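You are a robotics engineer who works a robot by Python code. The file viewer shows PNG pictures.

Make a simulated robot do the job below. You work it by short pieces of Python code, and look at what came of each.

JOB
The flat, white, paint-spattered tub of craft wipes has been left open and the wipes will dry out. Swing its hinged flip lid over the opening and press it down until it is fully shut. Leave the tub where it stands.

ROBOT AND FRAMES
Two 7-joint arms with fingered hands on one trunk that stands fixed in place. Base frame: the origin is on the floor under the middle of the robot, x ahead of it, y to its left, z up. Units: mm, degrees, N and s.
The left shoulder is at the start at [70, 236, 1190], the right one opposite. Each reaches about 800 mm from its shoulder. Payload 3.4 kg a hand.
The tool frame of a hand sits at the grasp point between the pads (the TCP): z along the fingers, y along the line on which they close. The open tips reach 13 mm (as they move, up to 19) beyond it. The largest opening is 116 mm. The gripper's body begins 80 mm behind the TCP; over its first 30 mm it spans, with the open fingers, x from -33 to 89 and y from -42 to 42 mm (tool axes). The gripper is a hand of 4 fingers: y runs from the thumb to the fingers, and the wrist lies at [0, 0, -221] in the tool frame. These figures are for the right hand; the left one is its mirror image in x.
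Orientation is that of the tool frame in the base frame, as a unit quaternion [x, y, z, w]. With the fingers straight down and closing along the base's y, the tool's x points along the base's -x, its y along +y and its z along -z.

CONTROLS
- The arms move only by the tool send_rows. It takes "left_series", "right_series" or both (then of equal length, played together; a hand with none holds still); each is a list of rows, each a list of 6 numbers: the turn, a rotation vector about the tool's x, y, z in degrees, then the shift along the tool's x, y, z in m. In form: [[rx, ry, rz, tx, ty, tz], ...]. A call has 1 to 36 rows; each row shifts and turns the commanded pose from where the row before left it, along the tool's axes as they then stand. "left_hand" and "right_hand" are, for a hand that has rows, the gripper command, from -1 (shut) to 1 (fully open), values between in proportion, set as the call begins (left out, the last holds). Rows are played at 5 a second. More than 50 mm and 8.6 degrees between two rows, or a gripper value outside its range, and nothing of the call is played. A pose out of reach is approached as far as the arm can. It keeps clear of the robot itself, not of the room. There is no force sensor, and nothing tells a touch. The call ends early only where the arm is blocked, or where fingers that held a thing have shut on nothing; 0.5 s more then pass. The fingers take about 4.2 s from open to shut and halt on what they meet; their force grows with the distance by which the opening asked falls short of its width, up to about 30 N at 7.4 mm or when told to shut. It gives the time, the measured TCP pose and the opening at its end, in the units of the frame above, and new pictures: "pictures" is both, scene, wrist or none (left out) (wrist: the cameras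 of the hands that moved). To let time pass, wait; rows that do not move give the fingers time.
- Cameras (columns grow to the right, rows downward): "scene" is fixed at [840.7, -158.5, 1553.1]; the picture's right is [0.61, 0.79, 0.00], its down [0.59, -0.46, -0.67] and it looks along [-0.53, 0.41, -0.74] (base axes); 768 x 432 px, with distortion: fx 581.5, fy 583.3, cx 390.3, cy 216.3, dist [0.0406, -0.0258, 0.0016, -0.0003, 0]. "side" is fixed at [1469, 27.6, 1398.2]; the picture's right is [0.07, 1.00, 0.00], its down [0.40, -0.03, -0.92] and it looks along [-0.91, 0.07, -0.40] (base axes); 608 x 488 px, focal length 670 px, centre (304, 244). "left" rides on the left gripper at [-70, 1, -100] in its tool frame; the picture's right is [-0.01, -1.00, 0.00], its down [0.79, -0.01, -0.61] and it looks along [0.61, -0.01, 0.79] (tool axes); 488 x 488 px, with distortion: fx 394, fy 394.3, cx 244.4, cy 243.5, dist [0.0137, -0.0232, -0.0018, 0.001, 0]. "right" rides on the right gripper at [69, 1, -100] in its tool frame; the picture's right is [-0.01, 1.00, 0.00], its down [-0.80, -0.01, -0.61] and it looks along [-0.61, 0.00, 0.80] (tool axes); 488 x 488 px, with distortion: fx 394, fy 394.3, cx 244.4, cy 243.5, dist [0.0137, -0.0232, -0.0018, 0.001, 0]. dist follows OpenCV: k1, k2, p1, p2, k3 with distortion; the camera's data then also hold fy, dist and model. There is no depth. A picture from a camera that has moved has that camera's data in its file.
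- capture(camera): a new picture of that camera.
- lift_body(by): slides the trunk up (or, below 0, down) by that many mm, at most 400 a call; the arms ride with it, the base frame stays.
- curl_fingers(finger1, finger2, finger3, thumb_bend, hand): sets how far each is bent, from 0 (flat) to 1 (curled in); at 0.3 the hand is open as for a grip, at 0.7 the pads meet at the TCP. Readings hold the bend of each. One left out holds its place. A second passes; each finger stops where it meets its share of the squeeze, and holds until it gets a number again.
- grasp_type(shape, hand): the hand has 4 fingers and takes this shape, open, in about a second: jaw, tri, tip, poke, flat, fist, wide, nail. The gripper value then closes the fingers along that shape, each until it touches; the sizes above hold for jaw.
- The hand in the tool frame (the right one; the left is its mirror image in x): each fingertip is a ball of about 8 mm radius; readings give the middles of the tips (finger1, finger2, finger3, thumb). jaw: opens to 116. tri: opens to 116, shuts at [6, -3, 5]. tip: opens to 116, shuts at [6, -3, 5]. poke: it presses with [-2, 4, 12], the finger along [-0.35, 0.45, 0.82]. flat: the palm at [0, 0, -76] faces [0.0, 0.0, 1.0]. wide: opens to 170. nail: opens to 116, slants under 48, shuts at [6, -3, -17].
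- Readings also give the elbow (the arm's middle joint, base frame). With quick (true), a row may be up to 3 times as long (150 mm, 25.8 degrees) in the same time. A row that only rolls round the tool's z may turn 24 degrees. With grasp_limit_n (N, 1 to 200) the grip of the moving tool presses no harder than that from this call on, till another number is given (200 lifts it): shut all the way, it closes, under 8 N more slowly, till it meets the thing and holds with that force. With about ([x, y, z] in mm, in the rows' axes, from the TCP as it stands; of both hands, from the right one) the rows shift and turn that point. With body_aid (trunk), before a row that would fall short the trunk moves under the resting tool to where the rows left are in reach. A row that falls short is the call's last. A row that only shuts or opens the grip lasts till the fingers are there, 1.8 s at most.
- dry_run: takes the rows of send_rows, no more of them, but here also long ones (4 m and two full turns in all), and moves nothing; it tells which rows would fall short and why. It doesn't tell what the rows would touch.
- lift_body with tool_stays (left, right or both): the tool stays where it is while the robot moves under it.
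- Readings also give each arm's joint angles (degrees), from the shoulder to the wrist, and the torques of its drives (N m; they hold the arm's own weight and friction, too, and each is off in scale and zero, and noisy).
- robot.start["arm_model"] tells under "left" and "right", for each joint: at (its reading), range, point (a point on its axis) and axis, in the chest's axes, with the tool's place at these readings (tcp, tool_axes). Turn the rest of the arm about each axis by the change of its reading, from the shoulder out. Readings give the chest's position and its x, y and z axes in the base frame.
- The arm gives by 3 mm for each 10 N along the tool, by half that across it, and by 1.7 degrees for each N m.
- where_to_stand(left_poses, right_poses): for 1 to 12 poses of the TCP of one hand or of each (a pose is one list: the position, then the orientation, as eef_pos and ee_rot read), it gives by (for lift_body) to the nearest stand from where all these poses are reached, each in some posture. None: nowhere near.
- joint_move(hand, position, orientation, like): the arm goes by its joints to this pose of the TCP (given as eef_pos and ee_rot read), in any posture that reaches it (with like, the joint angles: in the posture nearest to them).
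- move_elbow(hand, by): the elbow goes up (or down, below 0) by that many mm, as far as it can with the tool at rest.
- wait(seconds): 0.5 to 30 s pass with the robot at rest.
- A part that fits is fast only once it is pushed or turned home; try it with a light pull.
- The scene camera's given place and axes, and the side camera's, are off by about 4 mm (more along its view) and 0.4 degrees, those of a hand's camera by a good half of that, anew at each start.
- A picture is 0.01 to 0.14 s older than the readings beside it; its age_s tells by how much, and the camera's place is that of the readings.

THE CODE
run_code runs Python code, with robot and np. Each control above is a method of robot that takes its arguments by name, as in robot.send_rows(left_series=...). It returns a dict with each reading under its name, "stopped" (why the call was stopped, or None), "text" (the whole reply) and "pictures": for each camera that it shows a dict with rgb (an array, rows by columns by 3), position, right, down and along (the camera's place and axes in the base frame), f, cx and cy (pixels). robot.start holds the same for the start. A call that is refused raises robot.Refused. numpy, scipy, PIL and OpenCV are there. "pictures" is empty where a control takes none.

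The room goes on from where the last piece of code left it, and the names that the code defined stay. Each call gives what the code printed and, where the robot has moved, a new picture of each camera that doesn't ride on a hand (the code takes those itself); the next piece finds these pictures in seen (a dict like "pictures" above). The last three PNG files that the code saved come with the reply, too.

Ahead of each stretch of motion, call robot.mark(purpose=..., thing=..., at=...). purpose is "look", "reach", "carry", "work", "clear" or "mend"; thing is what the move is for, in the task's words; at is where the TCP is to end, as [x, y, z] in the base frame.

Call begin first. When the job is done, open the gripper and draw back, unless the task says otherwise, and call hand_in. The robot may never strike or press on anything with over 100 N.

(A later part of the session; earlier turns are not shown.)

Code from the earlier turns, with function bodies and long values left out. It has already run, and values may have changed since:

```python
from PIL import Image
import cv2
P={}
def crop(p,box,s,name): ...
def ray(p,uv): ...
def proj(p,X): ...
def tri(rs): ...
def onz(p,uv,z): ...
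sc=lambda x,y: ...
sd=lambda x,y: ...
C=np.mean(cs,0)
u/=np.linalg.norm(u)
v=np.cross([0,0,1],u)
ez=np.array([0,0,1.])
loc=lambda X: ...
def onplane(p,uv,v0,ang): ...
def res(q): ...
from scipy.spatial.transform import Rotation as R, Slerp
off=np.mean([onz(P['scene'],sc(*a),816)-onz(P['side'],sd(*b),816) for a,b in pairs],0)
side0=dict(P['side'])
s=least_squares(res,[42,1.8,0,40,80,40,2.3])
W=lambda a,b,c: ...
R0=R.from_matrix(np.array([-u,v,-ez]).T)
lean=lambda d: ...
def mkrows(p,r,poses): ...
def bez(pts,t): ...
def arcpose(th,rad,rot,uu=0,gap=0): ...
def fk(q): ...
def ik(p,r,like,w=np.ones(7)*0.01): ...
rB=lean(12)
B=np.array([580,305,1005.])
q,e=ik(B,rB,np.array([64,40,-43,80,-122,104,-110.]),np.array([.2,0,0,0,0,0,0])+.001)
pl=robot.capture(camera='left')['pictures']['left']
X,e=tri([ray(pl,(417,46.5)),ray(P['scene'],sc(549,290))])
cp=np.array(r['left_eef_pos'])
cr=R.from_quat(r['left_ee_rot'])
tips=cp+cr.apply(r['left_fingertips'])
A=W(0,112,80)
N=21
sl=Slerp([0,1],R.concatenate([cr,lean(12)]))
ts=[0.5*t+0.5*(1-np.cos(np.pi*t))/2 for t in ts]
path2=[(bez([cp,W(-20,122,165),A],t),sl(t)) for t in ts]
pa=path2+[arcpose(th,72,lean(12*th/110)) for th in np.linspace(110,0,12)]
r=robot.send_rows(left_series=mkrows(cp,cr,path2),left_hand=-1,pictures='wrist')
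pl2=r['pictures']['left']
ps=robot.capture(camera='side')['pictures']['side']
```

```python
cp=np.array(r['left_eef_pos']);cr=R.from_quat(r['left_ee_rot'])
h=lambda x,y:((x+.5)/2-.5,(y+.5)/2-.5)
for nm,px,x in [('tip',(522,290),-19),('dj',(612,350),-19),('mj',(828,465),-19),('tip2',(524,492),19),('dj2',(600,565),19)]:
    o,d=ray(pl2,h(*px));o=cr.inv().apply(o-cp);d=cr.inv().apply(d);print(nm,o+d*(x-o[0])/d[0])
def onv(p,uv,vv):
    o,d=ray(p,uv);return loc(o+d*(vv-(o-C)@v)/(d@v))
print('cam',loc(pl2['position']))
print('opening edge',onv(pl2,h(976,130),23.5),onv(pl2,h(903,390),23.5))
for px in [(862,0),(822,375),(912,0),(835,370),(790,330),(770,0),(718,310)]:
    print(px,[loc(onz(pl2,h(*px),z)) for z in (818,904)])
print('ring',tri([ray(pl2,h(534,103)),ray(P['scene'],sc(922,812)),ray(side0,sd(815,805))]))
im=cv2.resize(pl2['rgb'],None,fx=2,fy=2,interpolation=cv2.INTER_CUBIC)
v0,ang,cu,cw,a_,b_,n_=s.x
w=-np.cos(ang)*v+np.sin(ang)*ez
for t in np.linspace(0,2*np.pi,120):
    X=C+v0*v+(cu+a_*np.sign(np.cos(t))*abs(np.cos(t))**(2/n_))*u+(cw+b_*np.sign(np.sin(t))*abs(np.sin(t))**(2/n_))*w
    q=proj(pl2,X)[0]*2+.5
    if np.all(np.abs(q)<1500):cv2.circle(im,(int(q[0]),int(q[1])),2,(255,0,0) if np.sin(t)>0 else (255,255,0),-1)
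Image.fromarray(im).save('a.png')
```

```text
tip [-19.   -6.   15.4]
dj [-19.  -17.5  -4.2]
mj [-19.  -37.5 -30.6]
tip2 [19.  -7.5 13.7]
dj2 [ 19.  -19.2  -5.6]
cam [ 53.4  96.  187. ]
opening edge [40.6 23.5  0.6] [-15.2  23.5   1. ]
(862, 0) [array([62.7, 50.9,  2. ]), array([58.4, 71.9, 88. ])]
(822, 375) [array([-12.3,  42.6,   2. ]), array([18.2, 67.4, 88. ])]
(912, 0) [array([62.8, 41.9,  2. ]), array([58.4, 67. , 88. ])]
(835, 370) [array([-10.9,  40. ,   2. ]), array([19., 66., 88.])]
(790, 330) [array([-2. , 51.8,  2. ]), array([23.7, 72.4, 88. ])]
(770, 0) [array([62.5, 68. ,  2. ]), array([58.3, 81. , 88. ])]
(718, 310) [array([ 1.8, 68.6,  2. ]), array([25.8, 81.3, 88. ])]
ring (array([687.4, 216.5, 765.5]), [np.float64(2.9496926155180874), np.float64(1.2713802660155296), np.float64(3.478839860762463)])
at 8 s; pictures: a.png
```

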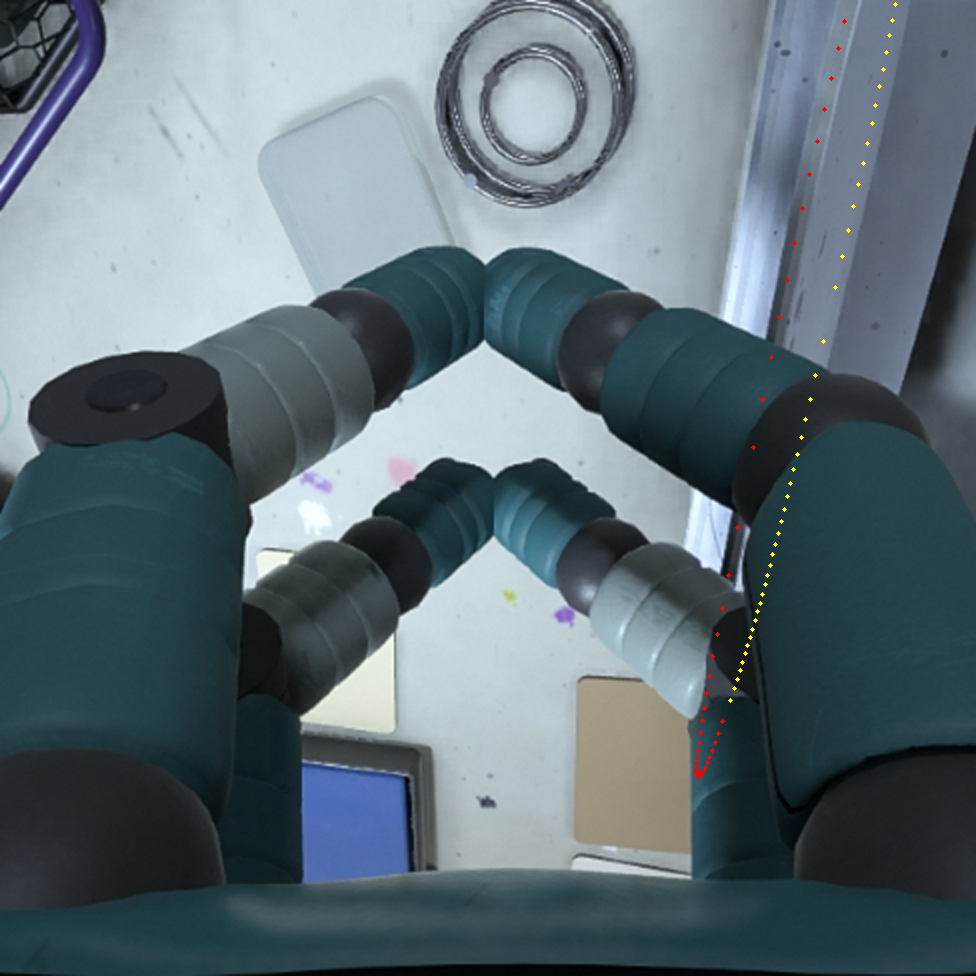

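```python
from scipy.interpolate import PchipInterpolator
def edge(th):
    t=np.radians(th);return np.array([43.5-92*np.cos(t)+2*np.sin(t),92*np.sin(t)+2*np.cos(t)])
def tipp(th,rad,off):
    t=np.radians(th);return np.array([43.5-rad*np.cos(t)+off*np.sin(t)+7,rad*np.sin(t)+off*np.cos(t)+5])
kp=np.array([loc(cp)[1:],edge(109)+[27,-3],edge(100)+[26,-1.5],edge(90)+[25,0],edge(78)+[24,1],edge(65)+[24,1],tipp(53,78,13.5),tipp(40,76.5,14),tipp(27,75,14.5),tipp(14,74,15),tipp(0,74,16)])
d=np.r_[0,np.cumsum(np.linalg.norm(np.diff(kp,axis=0),axis=1))];f=PchipInterpolator(d/d[-1],kp);print(kp,d[-1])
N=24;ts=[(i+1)/N for i in range(N)];ts=[0.5*t+0.5*(1-np.cos(np.pi*t))/2 for t in ts]
rmid=R.from_rotvec(-v*np.radians(7))*R0;print(rmid.apply([0,0,100]))
sl=Slerp([0,0.15,0.5,1],R.concatenate([cr,rmid,R0,R0]))
path3=[(W(0,*f(t)),sl(t)) for t in ts]
rows3=mkrows(cp,cr,path3)
dr=robot.dry_run(left_series=rows3)['text'];print(dr)
if 'every row is in reach' in dr:
    robot.mark(purpose='work',thing='flip lid of the wipes tub',at=path3[-1][0].tolist())
    r=robot.send_rows(left_series=rows3,pictures='wrist')
    print(r['text']);print(path3[-1][0],loc(np.array(r['left_eef_pos'])))
    pl3=r['pictures']['left'];crop(pl3,(0,0,488,488),2,'a.png')
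    ps=robot.capture(camera='side')['pictures']['side'];crop(ps,(260,290,440,440),6,'b.png')
```

```text
[[111.8  79.3]
 [102.3  83.3]
 [ 87.4  88.8]
 [ 70.5  92. ]
 [ 50.3  91.4]
 [ 30.4  85.2]
 [ 14.3  75.4]
 [  0.9  64.9]
 [ -9.7  52. ]
 [-17.7  37.5]
 [-23.5  21. ]] 171.0511479503718
[  8.6  -8.6 -99.3]
every row is in reach
left fingertips at the last pose, as now bent (base frame): [[577.0, 136.0, 831.0], [549.0, 161.0, 832.0], [540.0, 153.0, 832.0], [568.0, 127.0, 831.0]]
time_s: 13.8
left_eef_pos: [557.5, 143.5, 835.9]
left_ee_rot: [0.384, 0.923, 0.003, 0.001]
left_gripper_width: 0.3
left_shape: jaw
left_bend: [0.7, 0.71, 0.71, 0.71]
left_fingertips: [[-19.2, 7.7, 4.1], [18.7, 7.6, 4.2], [19.2, -6.3, 4.1], [-19.0, -5.5, 3.8]]
left_joint angles: [56.9, 21.0, -59.1, 68.6, -125.3, 93.1, -97.2]
left_joint torques: [11.03, -0.8, 4.12, 2.7, -0.08, 0.0, 0.03]
left_elbow: [297.7, 309.3, 1056.6]
right_eef_pos: [556.6, -124.7, 1076.9]
right_ee_rot: [0.0, 1.0, -0.001, -0.001]
right_gripper_width: 115.7
right_shape: jaw
right_bend: [0.3, 0.3, 0.3, 0.3]
right_fingertips: [[18.4, 66.1, 4.6], [-18.9, 66.6, 5.3], [-18.5, -65.6, 4.9], [19.3, -65.8, 4.6]]
right_joint angles: [89.5, 21.5, -67.7, 69.6, -98.7, 110.5, 136.4]
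right_joint torques: [16.89, 0.76, 4.9, 0.48, 0.02, 0.06, -0.03]
right_elbow: [334.3, -310.6, 1200.0]
left joints allow a turn about the tool's z of: [80.0, -280.0]
trunk travel left (down, up): [-696.0, 244.0]
chest position: [3.9, 0.1, 1188.6]
chest axes: [[1.0, 0.0, -0.0036], [0.0, 1.0, 0.0], [0.0036, 0.0, 1.0]]
[559.2 142.7 837. ] [ -1.8 -24.1  19.9]
at 14 s; pictures: scene, side, a.png, b.png
```

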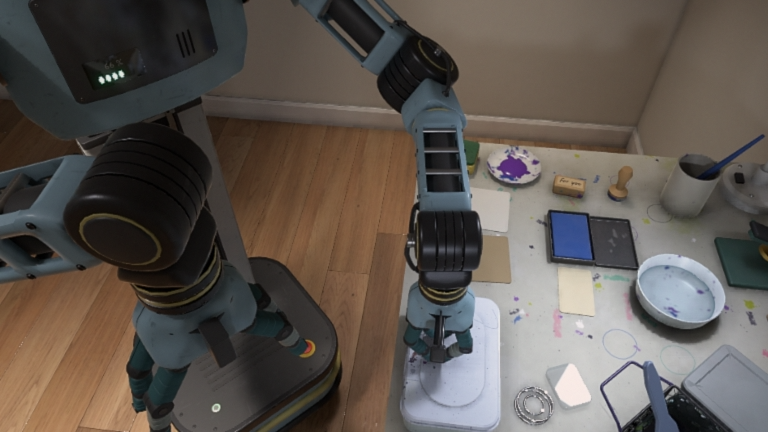

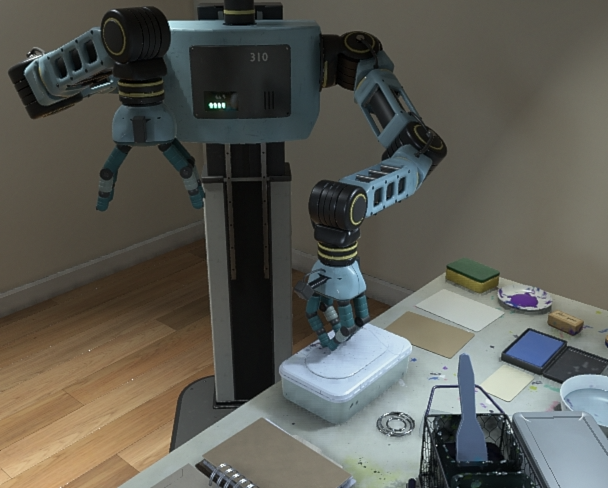

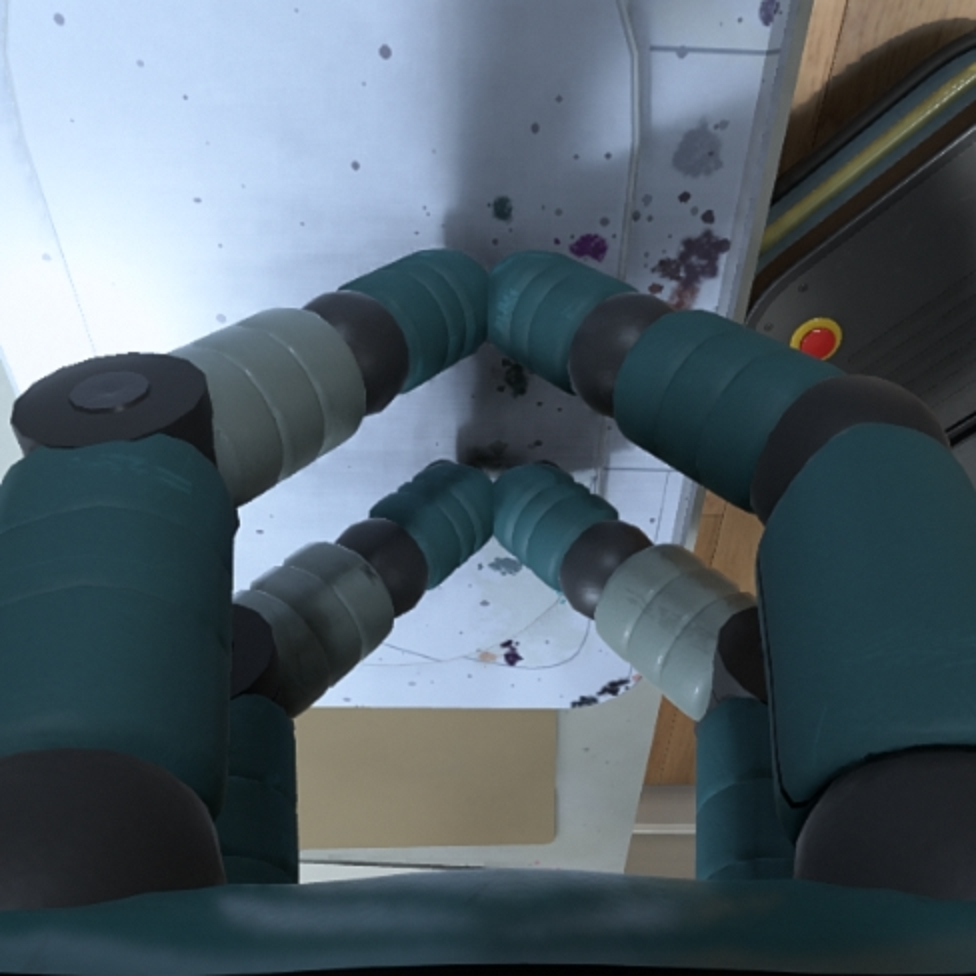

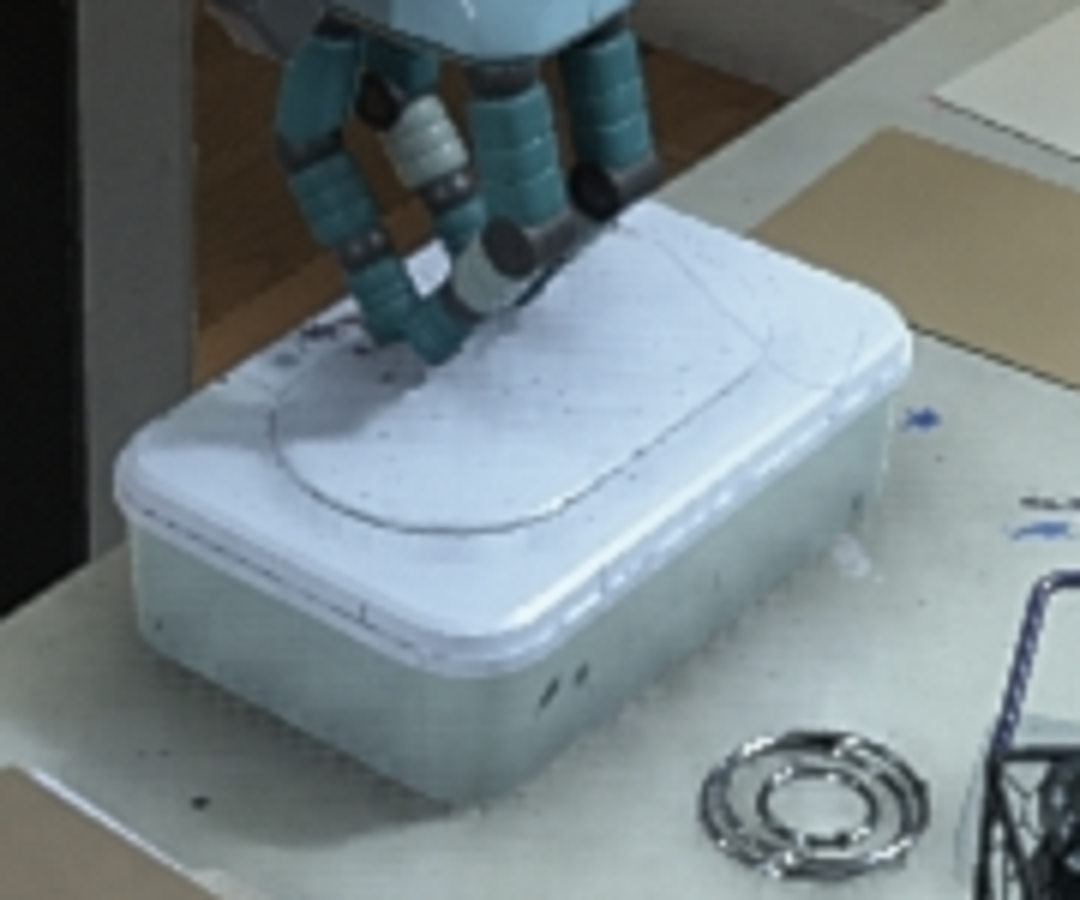

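```python
r3=r
robot.mark(purpose='work',thing='flip lid of the wipes tub',at=(path3[-1][0]-[0,0,10]).tolist())
r=robot.send_rows(left_series=[[0,0,0,0,0,0.002]]*5+[[0]*6],pictures='wrist')
print(r['text'])
def force(ra,rb):
    q=np.array(rb['left_joint angles']);J=np.array([(fk(q+np.eye(7)[i]*.1)[0]-fk(q)[0])/1000/np.radians(.1) for i in range(7)])
    return np.linalg.lstsq(J,np.array(rb['left_joint torques'])-ra['left_joint torques'],rcond=None)[0]
print(force(r3,r))
pl4=r['pictures']['left'];crop(pl4,(0,0,488,488),2,'a.png')
ps=robot.capture(camera='side')['pictures']['side'];crop(ps,(260,290,440,440),6,'b.png')
```

```text
time_s: 15.4
left_eef_pos: [557.9, 142.6, 831.6]
left_ee_rot: [0.384, 0.923, 0.004, 0.005]
left_gripper_width: 0.3
left_shape: jaw
left_bend: [0.71, 0.72, 0.72, 0.72]
left_fingertips: [[-18.6, 6.0, 2.9], [18.5, 5.1, 3.1], [19.3, -5.0, 3.5], [-18.8, -3.8, 3.3]]
left_joint angles: [56.7, 20.7, -59.4, 67.6, -125.6, 92.0, -97.5]
left_joint torques: [6.38, -1.04, 1.66, 1.41, 0.24, -0.24, 0.03]
left_elbow: [298.9, 310.5, 1056.4]
right_eef_pos: [553.9, -124.9, 1078.5]
right_ee_rot: [0.0, 1.0, -0.001, -0.001]
right_gripper_width: 115.7
right_shape: jaw
right_bend: [0.3, 0.3, 0.3, 0.3]
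right_fingertips: [[18.4, 66.1, 4.6], [-18.9, 66.6, 5.3], [-18.5, -65.6, 4.9], [19.3, -65.8, 4.6]]
right_joint angles: [89.5, 21.3, -67.8, 69.3, -98.7, 110.4, 136.2]
right_joint torques: [17.05, -0.07, 5.06, 0.39, 0.02, 0.06, -0.05]
right_elbow: [335.4, -312.0, 1197.2]
left joints allow a turn about the tool's z of: [80.0, -280.0]
trunk travel left (down, up): [-696.0, 244.0]
chest position: [2.8, 0.2, 1189.6]
chest axes: [[1.0, 0.0001, -0.0016], [-0.0001, 1.0, 0.0001], [0.0016, -0.0001, 1.0]]
[ 0.1 -1.3 -9.7]
at 15 s; pictures: scene, side, a.png, b.png
```

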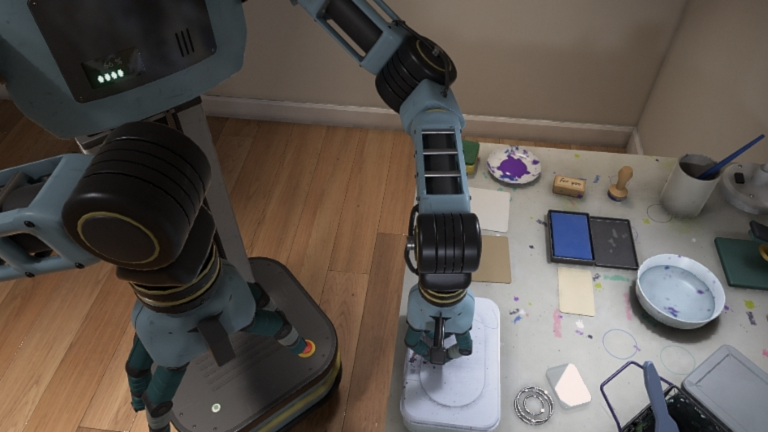

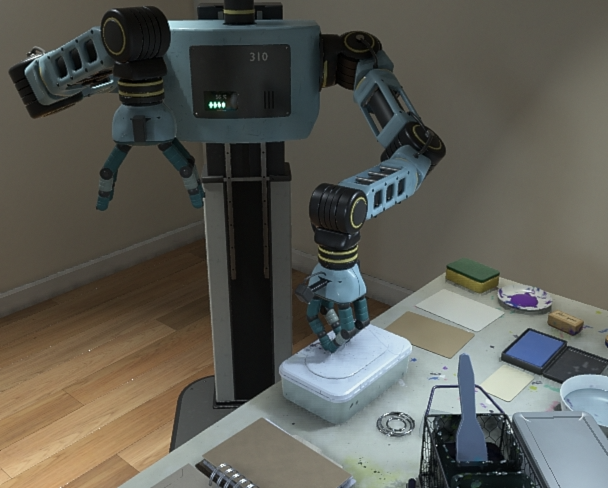

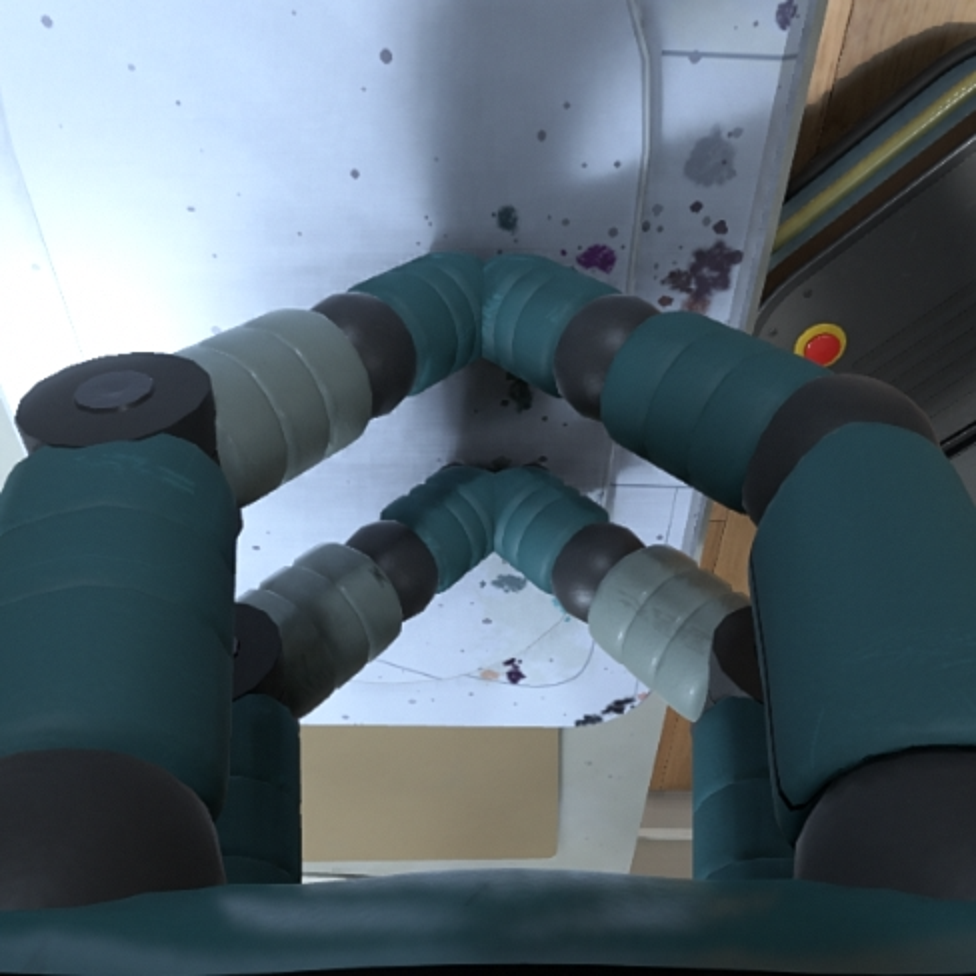

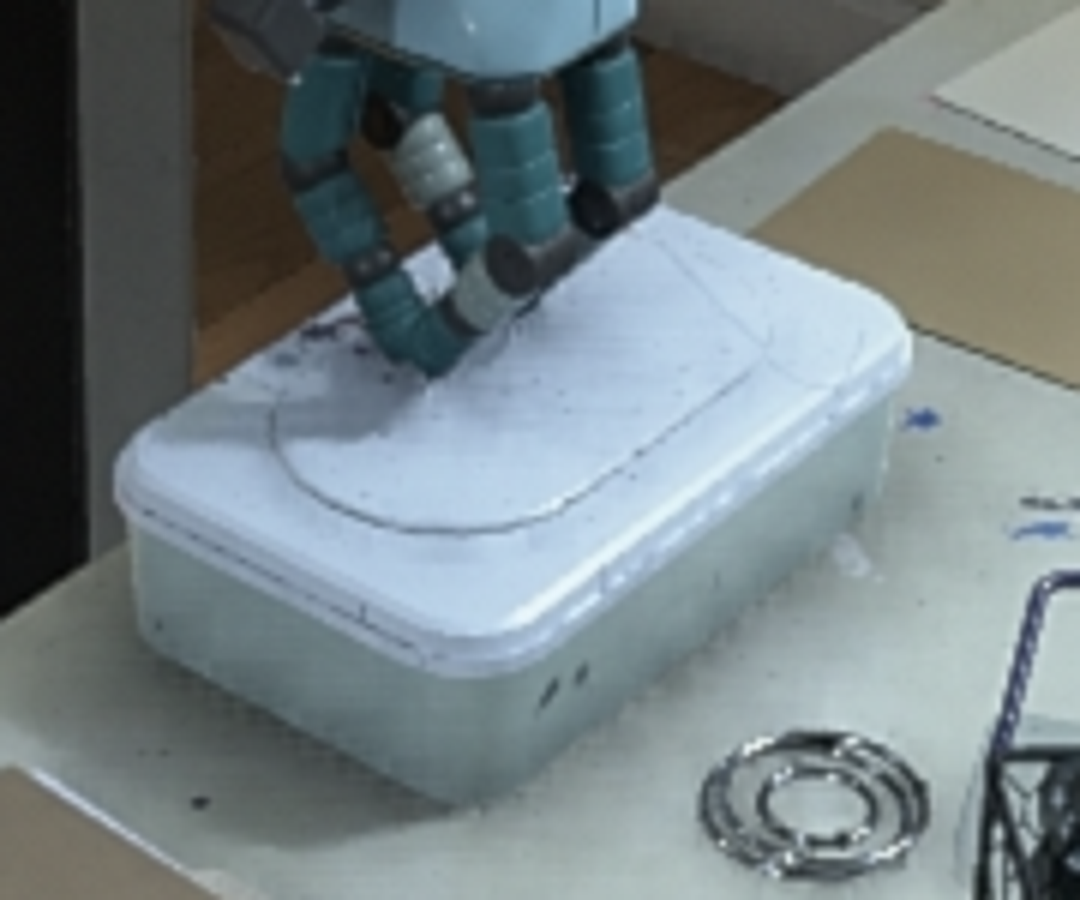

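```python
def rect(p,z,sca=4):
    uu,vv=np.meshgrid(np.arange(-20,105,1/sca),np.arange(-70,70,1/sca),indexing='ij')
    X=C+uu.reshape(-1,1)*u+vv.reshape(-1,1)*v+(z-816)*ez
    q=proj(p,X).astype(np.float32).reshape(*uu.shape,2)
    return cv2.remap(p['rgb'],q[...,0],q[...,1],cv2.INTER_CUBIC)
def enh(im):
    f=im.astype(np.float32);return np.clip(160+3*(f-cv2.GaussianBlur(f,(0,0),14)),0,255).astype(np.uint8)
ps2=dict(ps);ps2['position']=ps['position']+off
pc=robot.capture(camera='scene')['pictures']['scene']
Image.fromarray(np.vstack([np.hstack([enh(rect(pl4,820)),enh(rect(ps2,819))]),np.hstack([enh(rect(pc,819)),enh(rect(P['side'],816))])])).save('a.png')
crop(pl2,(360,0,488,200),6,'b.png')
```

```text
at 15 s; pictures: a.png, b.png
```

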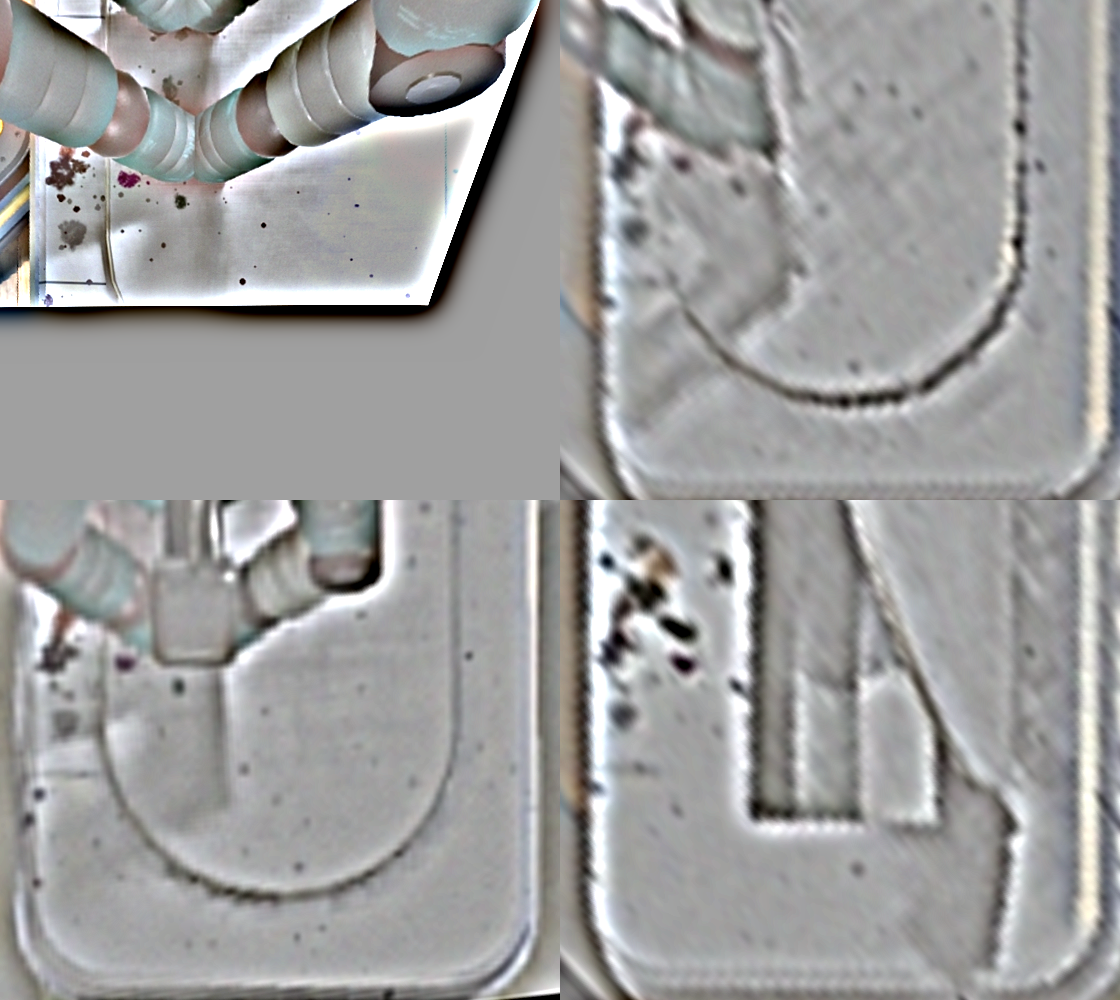

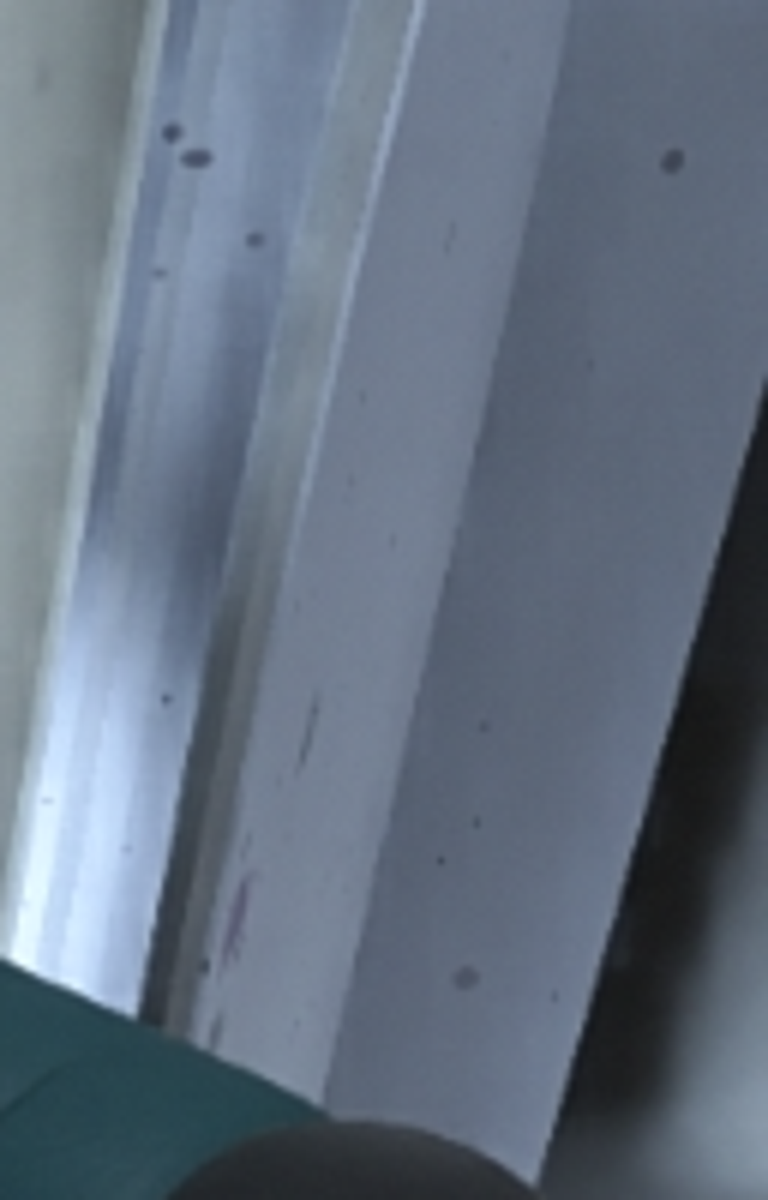

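```python
cp=np.array(r['left_eef_pos']);cr=R.from_quat(r['left_ee_rot'])
E=np.array([505,235,985.])
N=18;ts=[np.sin(np.pi/2*(i+1)/N) for i in range(N)]
path5=[(bez([cp,cp+[0,0,55],cp+[-10,15,130],E],t),cr) for t in ts]
rows5=mkrows(cp,cr,path5)
dr=robot.dry_run(left_series=rows5)['text'];print(dr)
if 'every row is in reach' in dr:
    robot.mark(purpose='clear',thing='flip lid of the wipes tub',at=E.tolist())
    r=robot.send_rows(left_series=rows5,left_hand=1,pictures='wrist')
    print(r['text'])
    ps5=robot.capture(camera='side')['pictures']['side'];crop(ps5,(260,290,440,440),6,'b.png')
    pc5=robot.capture(camera='scene')['pictures']['scene'];crop(pc5,(380,270,560,432),6,'a.png')
```

```text
every row is in reach
left fingertips at the last pose, as now bent (base frame): [[524.0, 227.0, 977.0], [496.0, 253.0, 977.0], [489.0, 246.0, 977.0], [517.0, 220.0, 977.0]]
time_s: 19.5
left_eef_pos: [506.5, 236.0, 979.8]
left_ee_rot: [0.384, 0.923, 0.002, 0.002]
left_gripper_width: 114.9
left_shape: jaw
left_bend: [0.3, 0.3, 0.3, 0.31]
left_fingertips: [[-19.3, 65.3, 5.5], [18.5, 65.4, 5.6], [19.5, -65.6, 4.8], [-19.2, -65.8, 4.2]]
left_joint angles: [70.5, 47.0, -62.1, 95.5, -102.7, 104.0, -91.5]
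left_joint torques: [9.98, 1.66, 5.12, 1.75, -0.03, 0.15, 0.08]
left_elbow: [264.9, 420.1, 1135.3]
right_eef_pos: [556.1, -122.4, 1078.0]
right_ee_rot: [0.0, 1.0, -0.001, -0.001]
right_gripper_width: 115.7
right_shape: jaw
right_bend: [0.3, 0.3, 0.3, 0.3]
right_fingertips: [[18.4, 66.1, 4.6], [-18.9, 66.6, 5.3], [-18.5, -65.6, 4.9], [19.3, -65.8, 4.6]]
right_joint angles: [89.4, 21.5, -67.7, 69.6, -98.7, 110.4, 136.4]
right_joint torques: [17.06, 0.29, 5.06, 0.7, 0.01, 0.06, 0.02]
right_elbow: [334.5, -311.7, 1198.7]
left joints allow a turn about the tool's z of: [80.0, -260.0]
trunk travel left (down, up): [-696.0, 244.0]
chest position: [3.4, 1.3, 1189.6]
chest axes: [[1.0, 0.0, -0.0034], [0.0, 1.0, -0.0005], [0.0034, 0.0005, 1.0]]
at 20 s; pictures: scene, side, b.png, a.png
```

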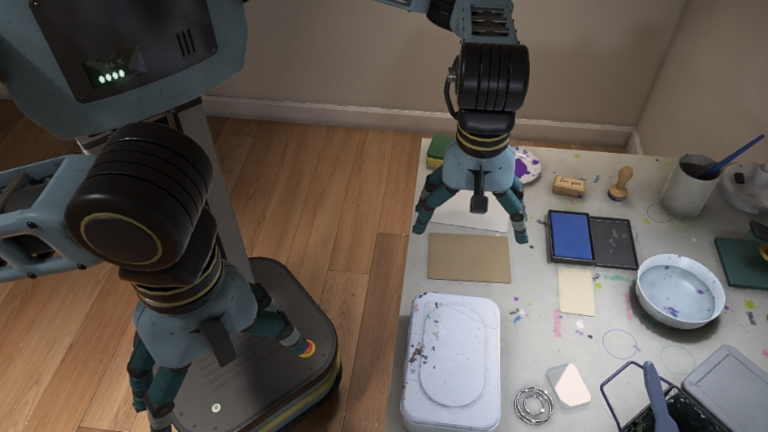

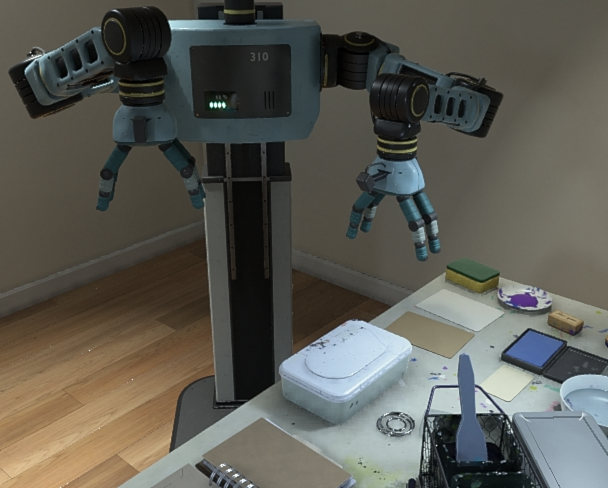

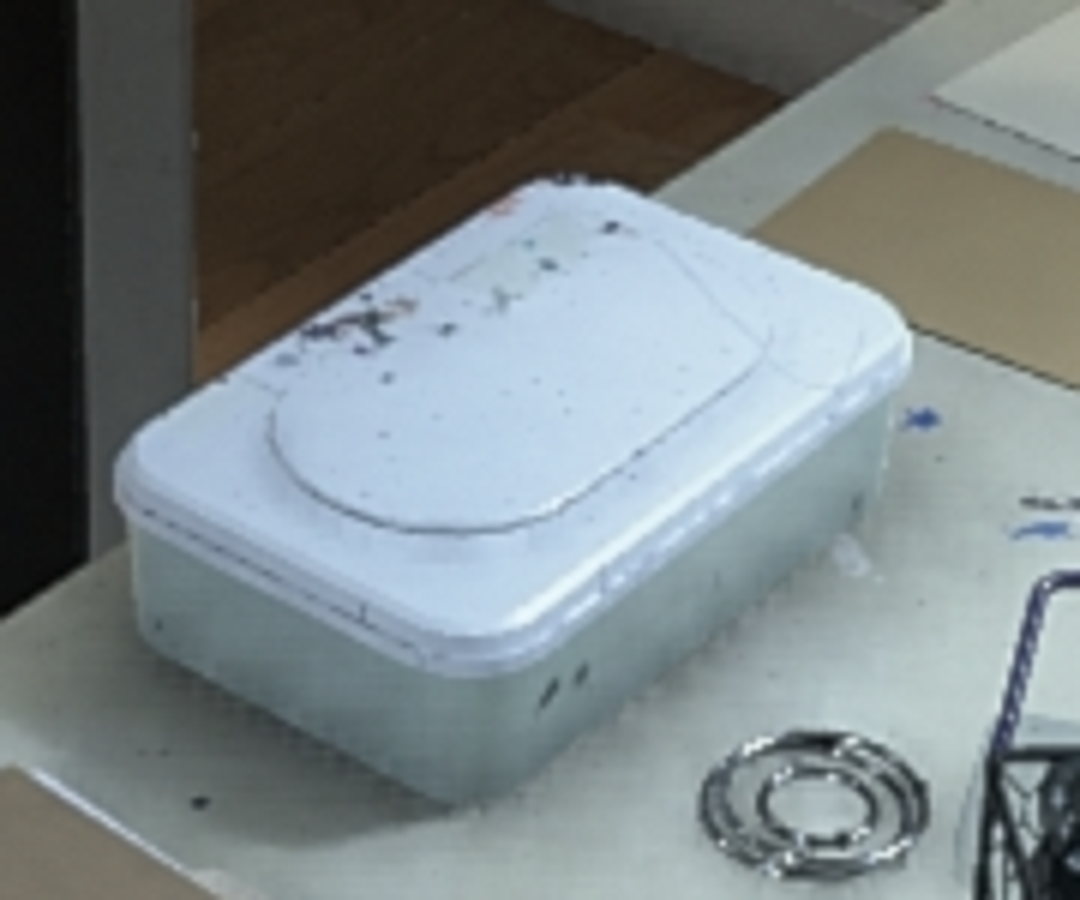

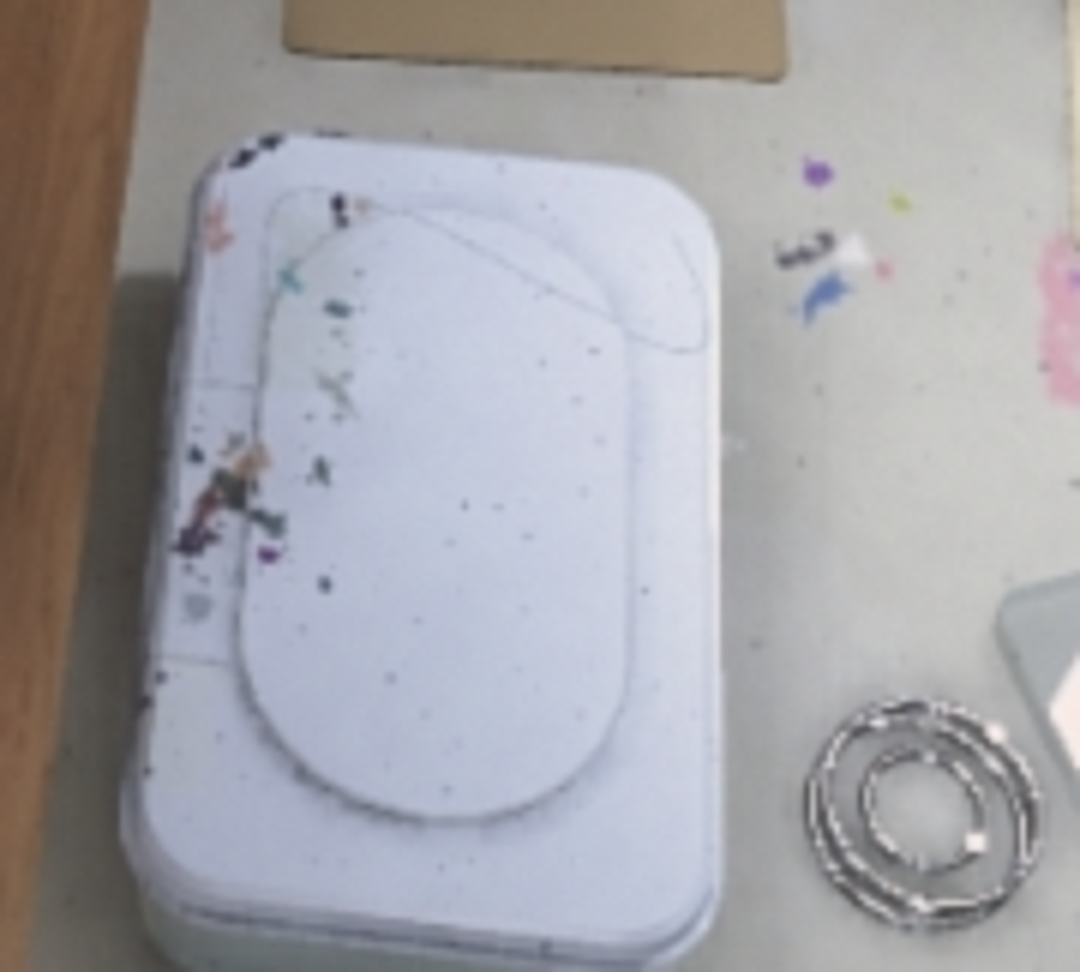

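Request:
hand_in()

```text
Handed in.
```

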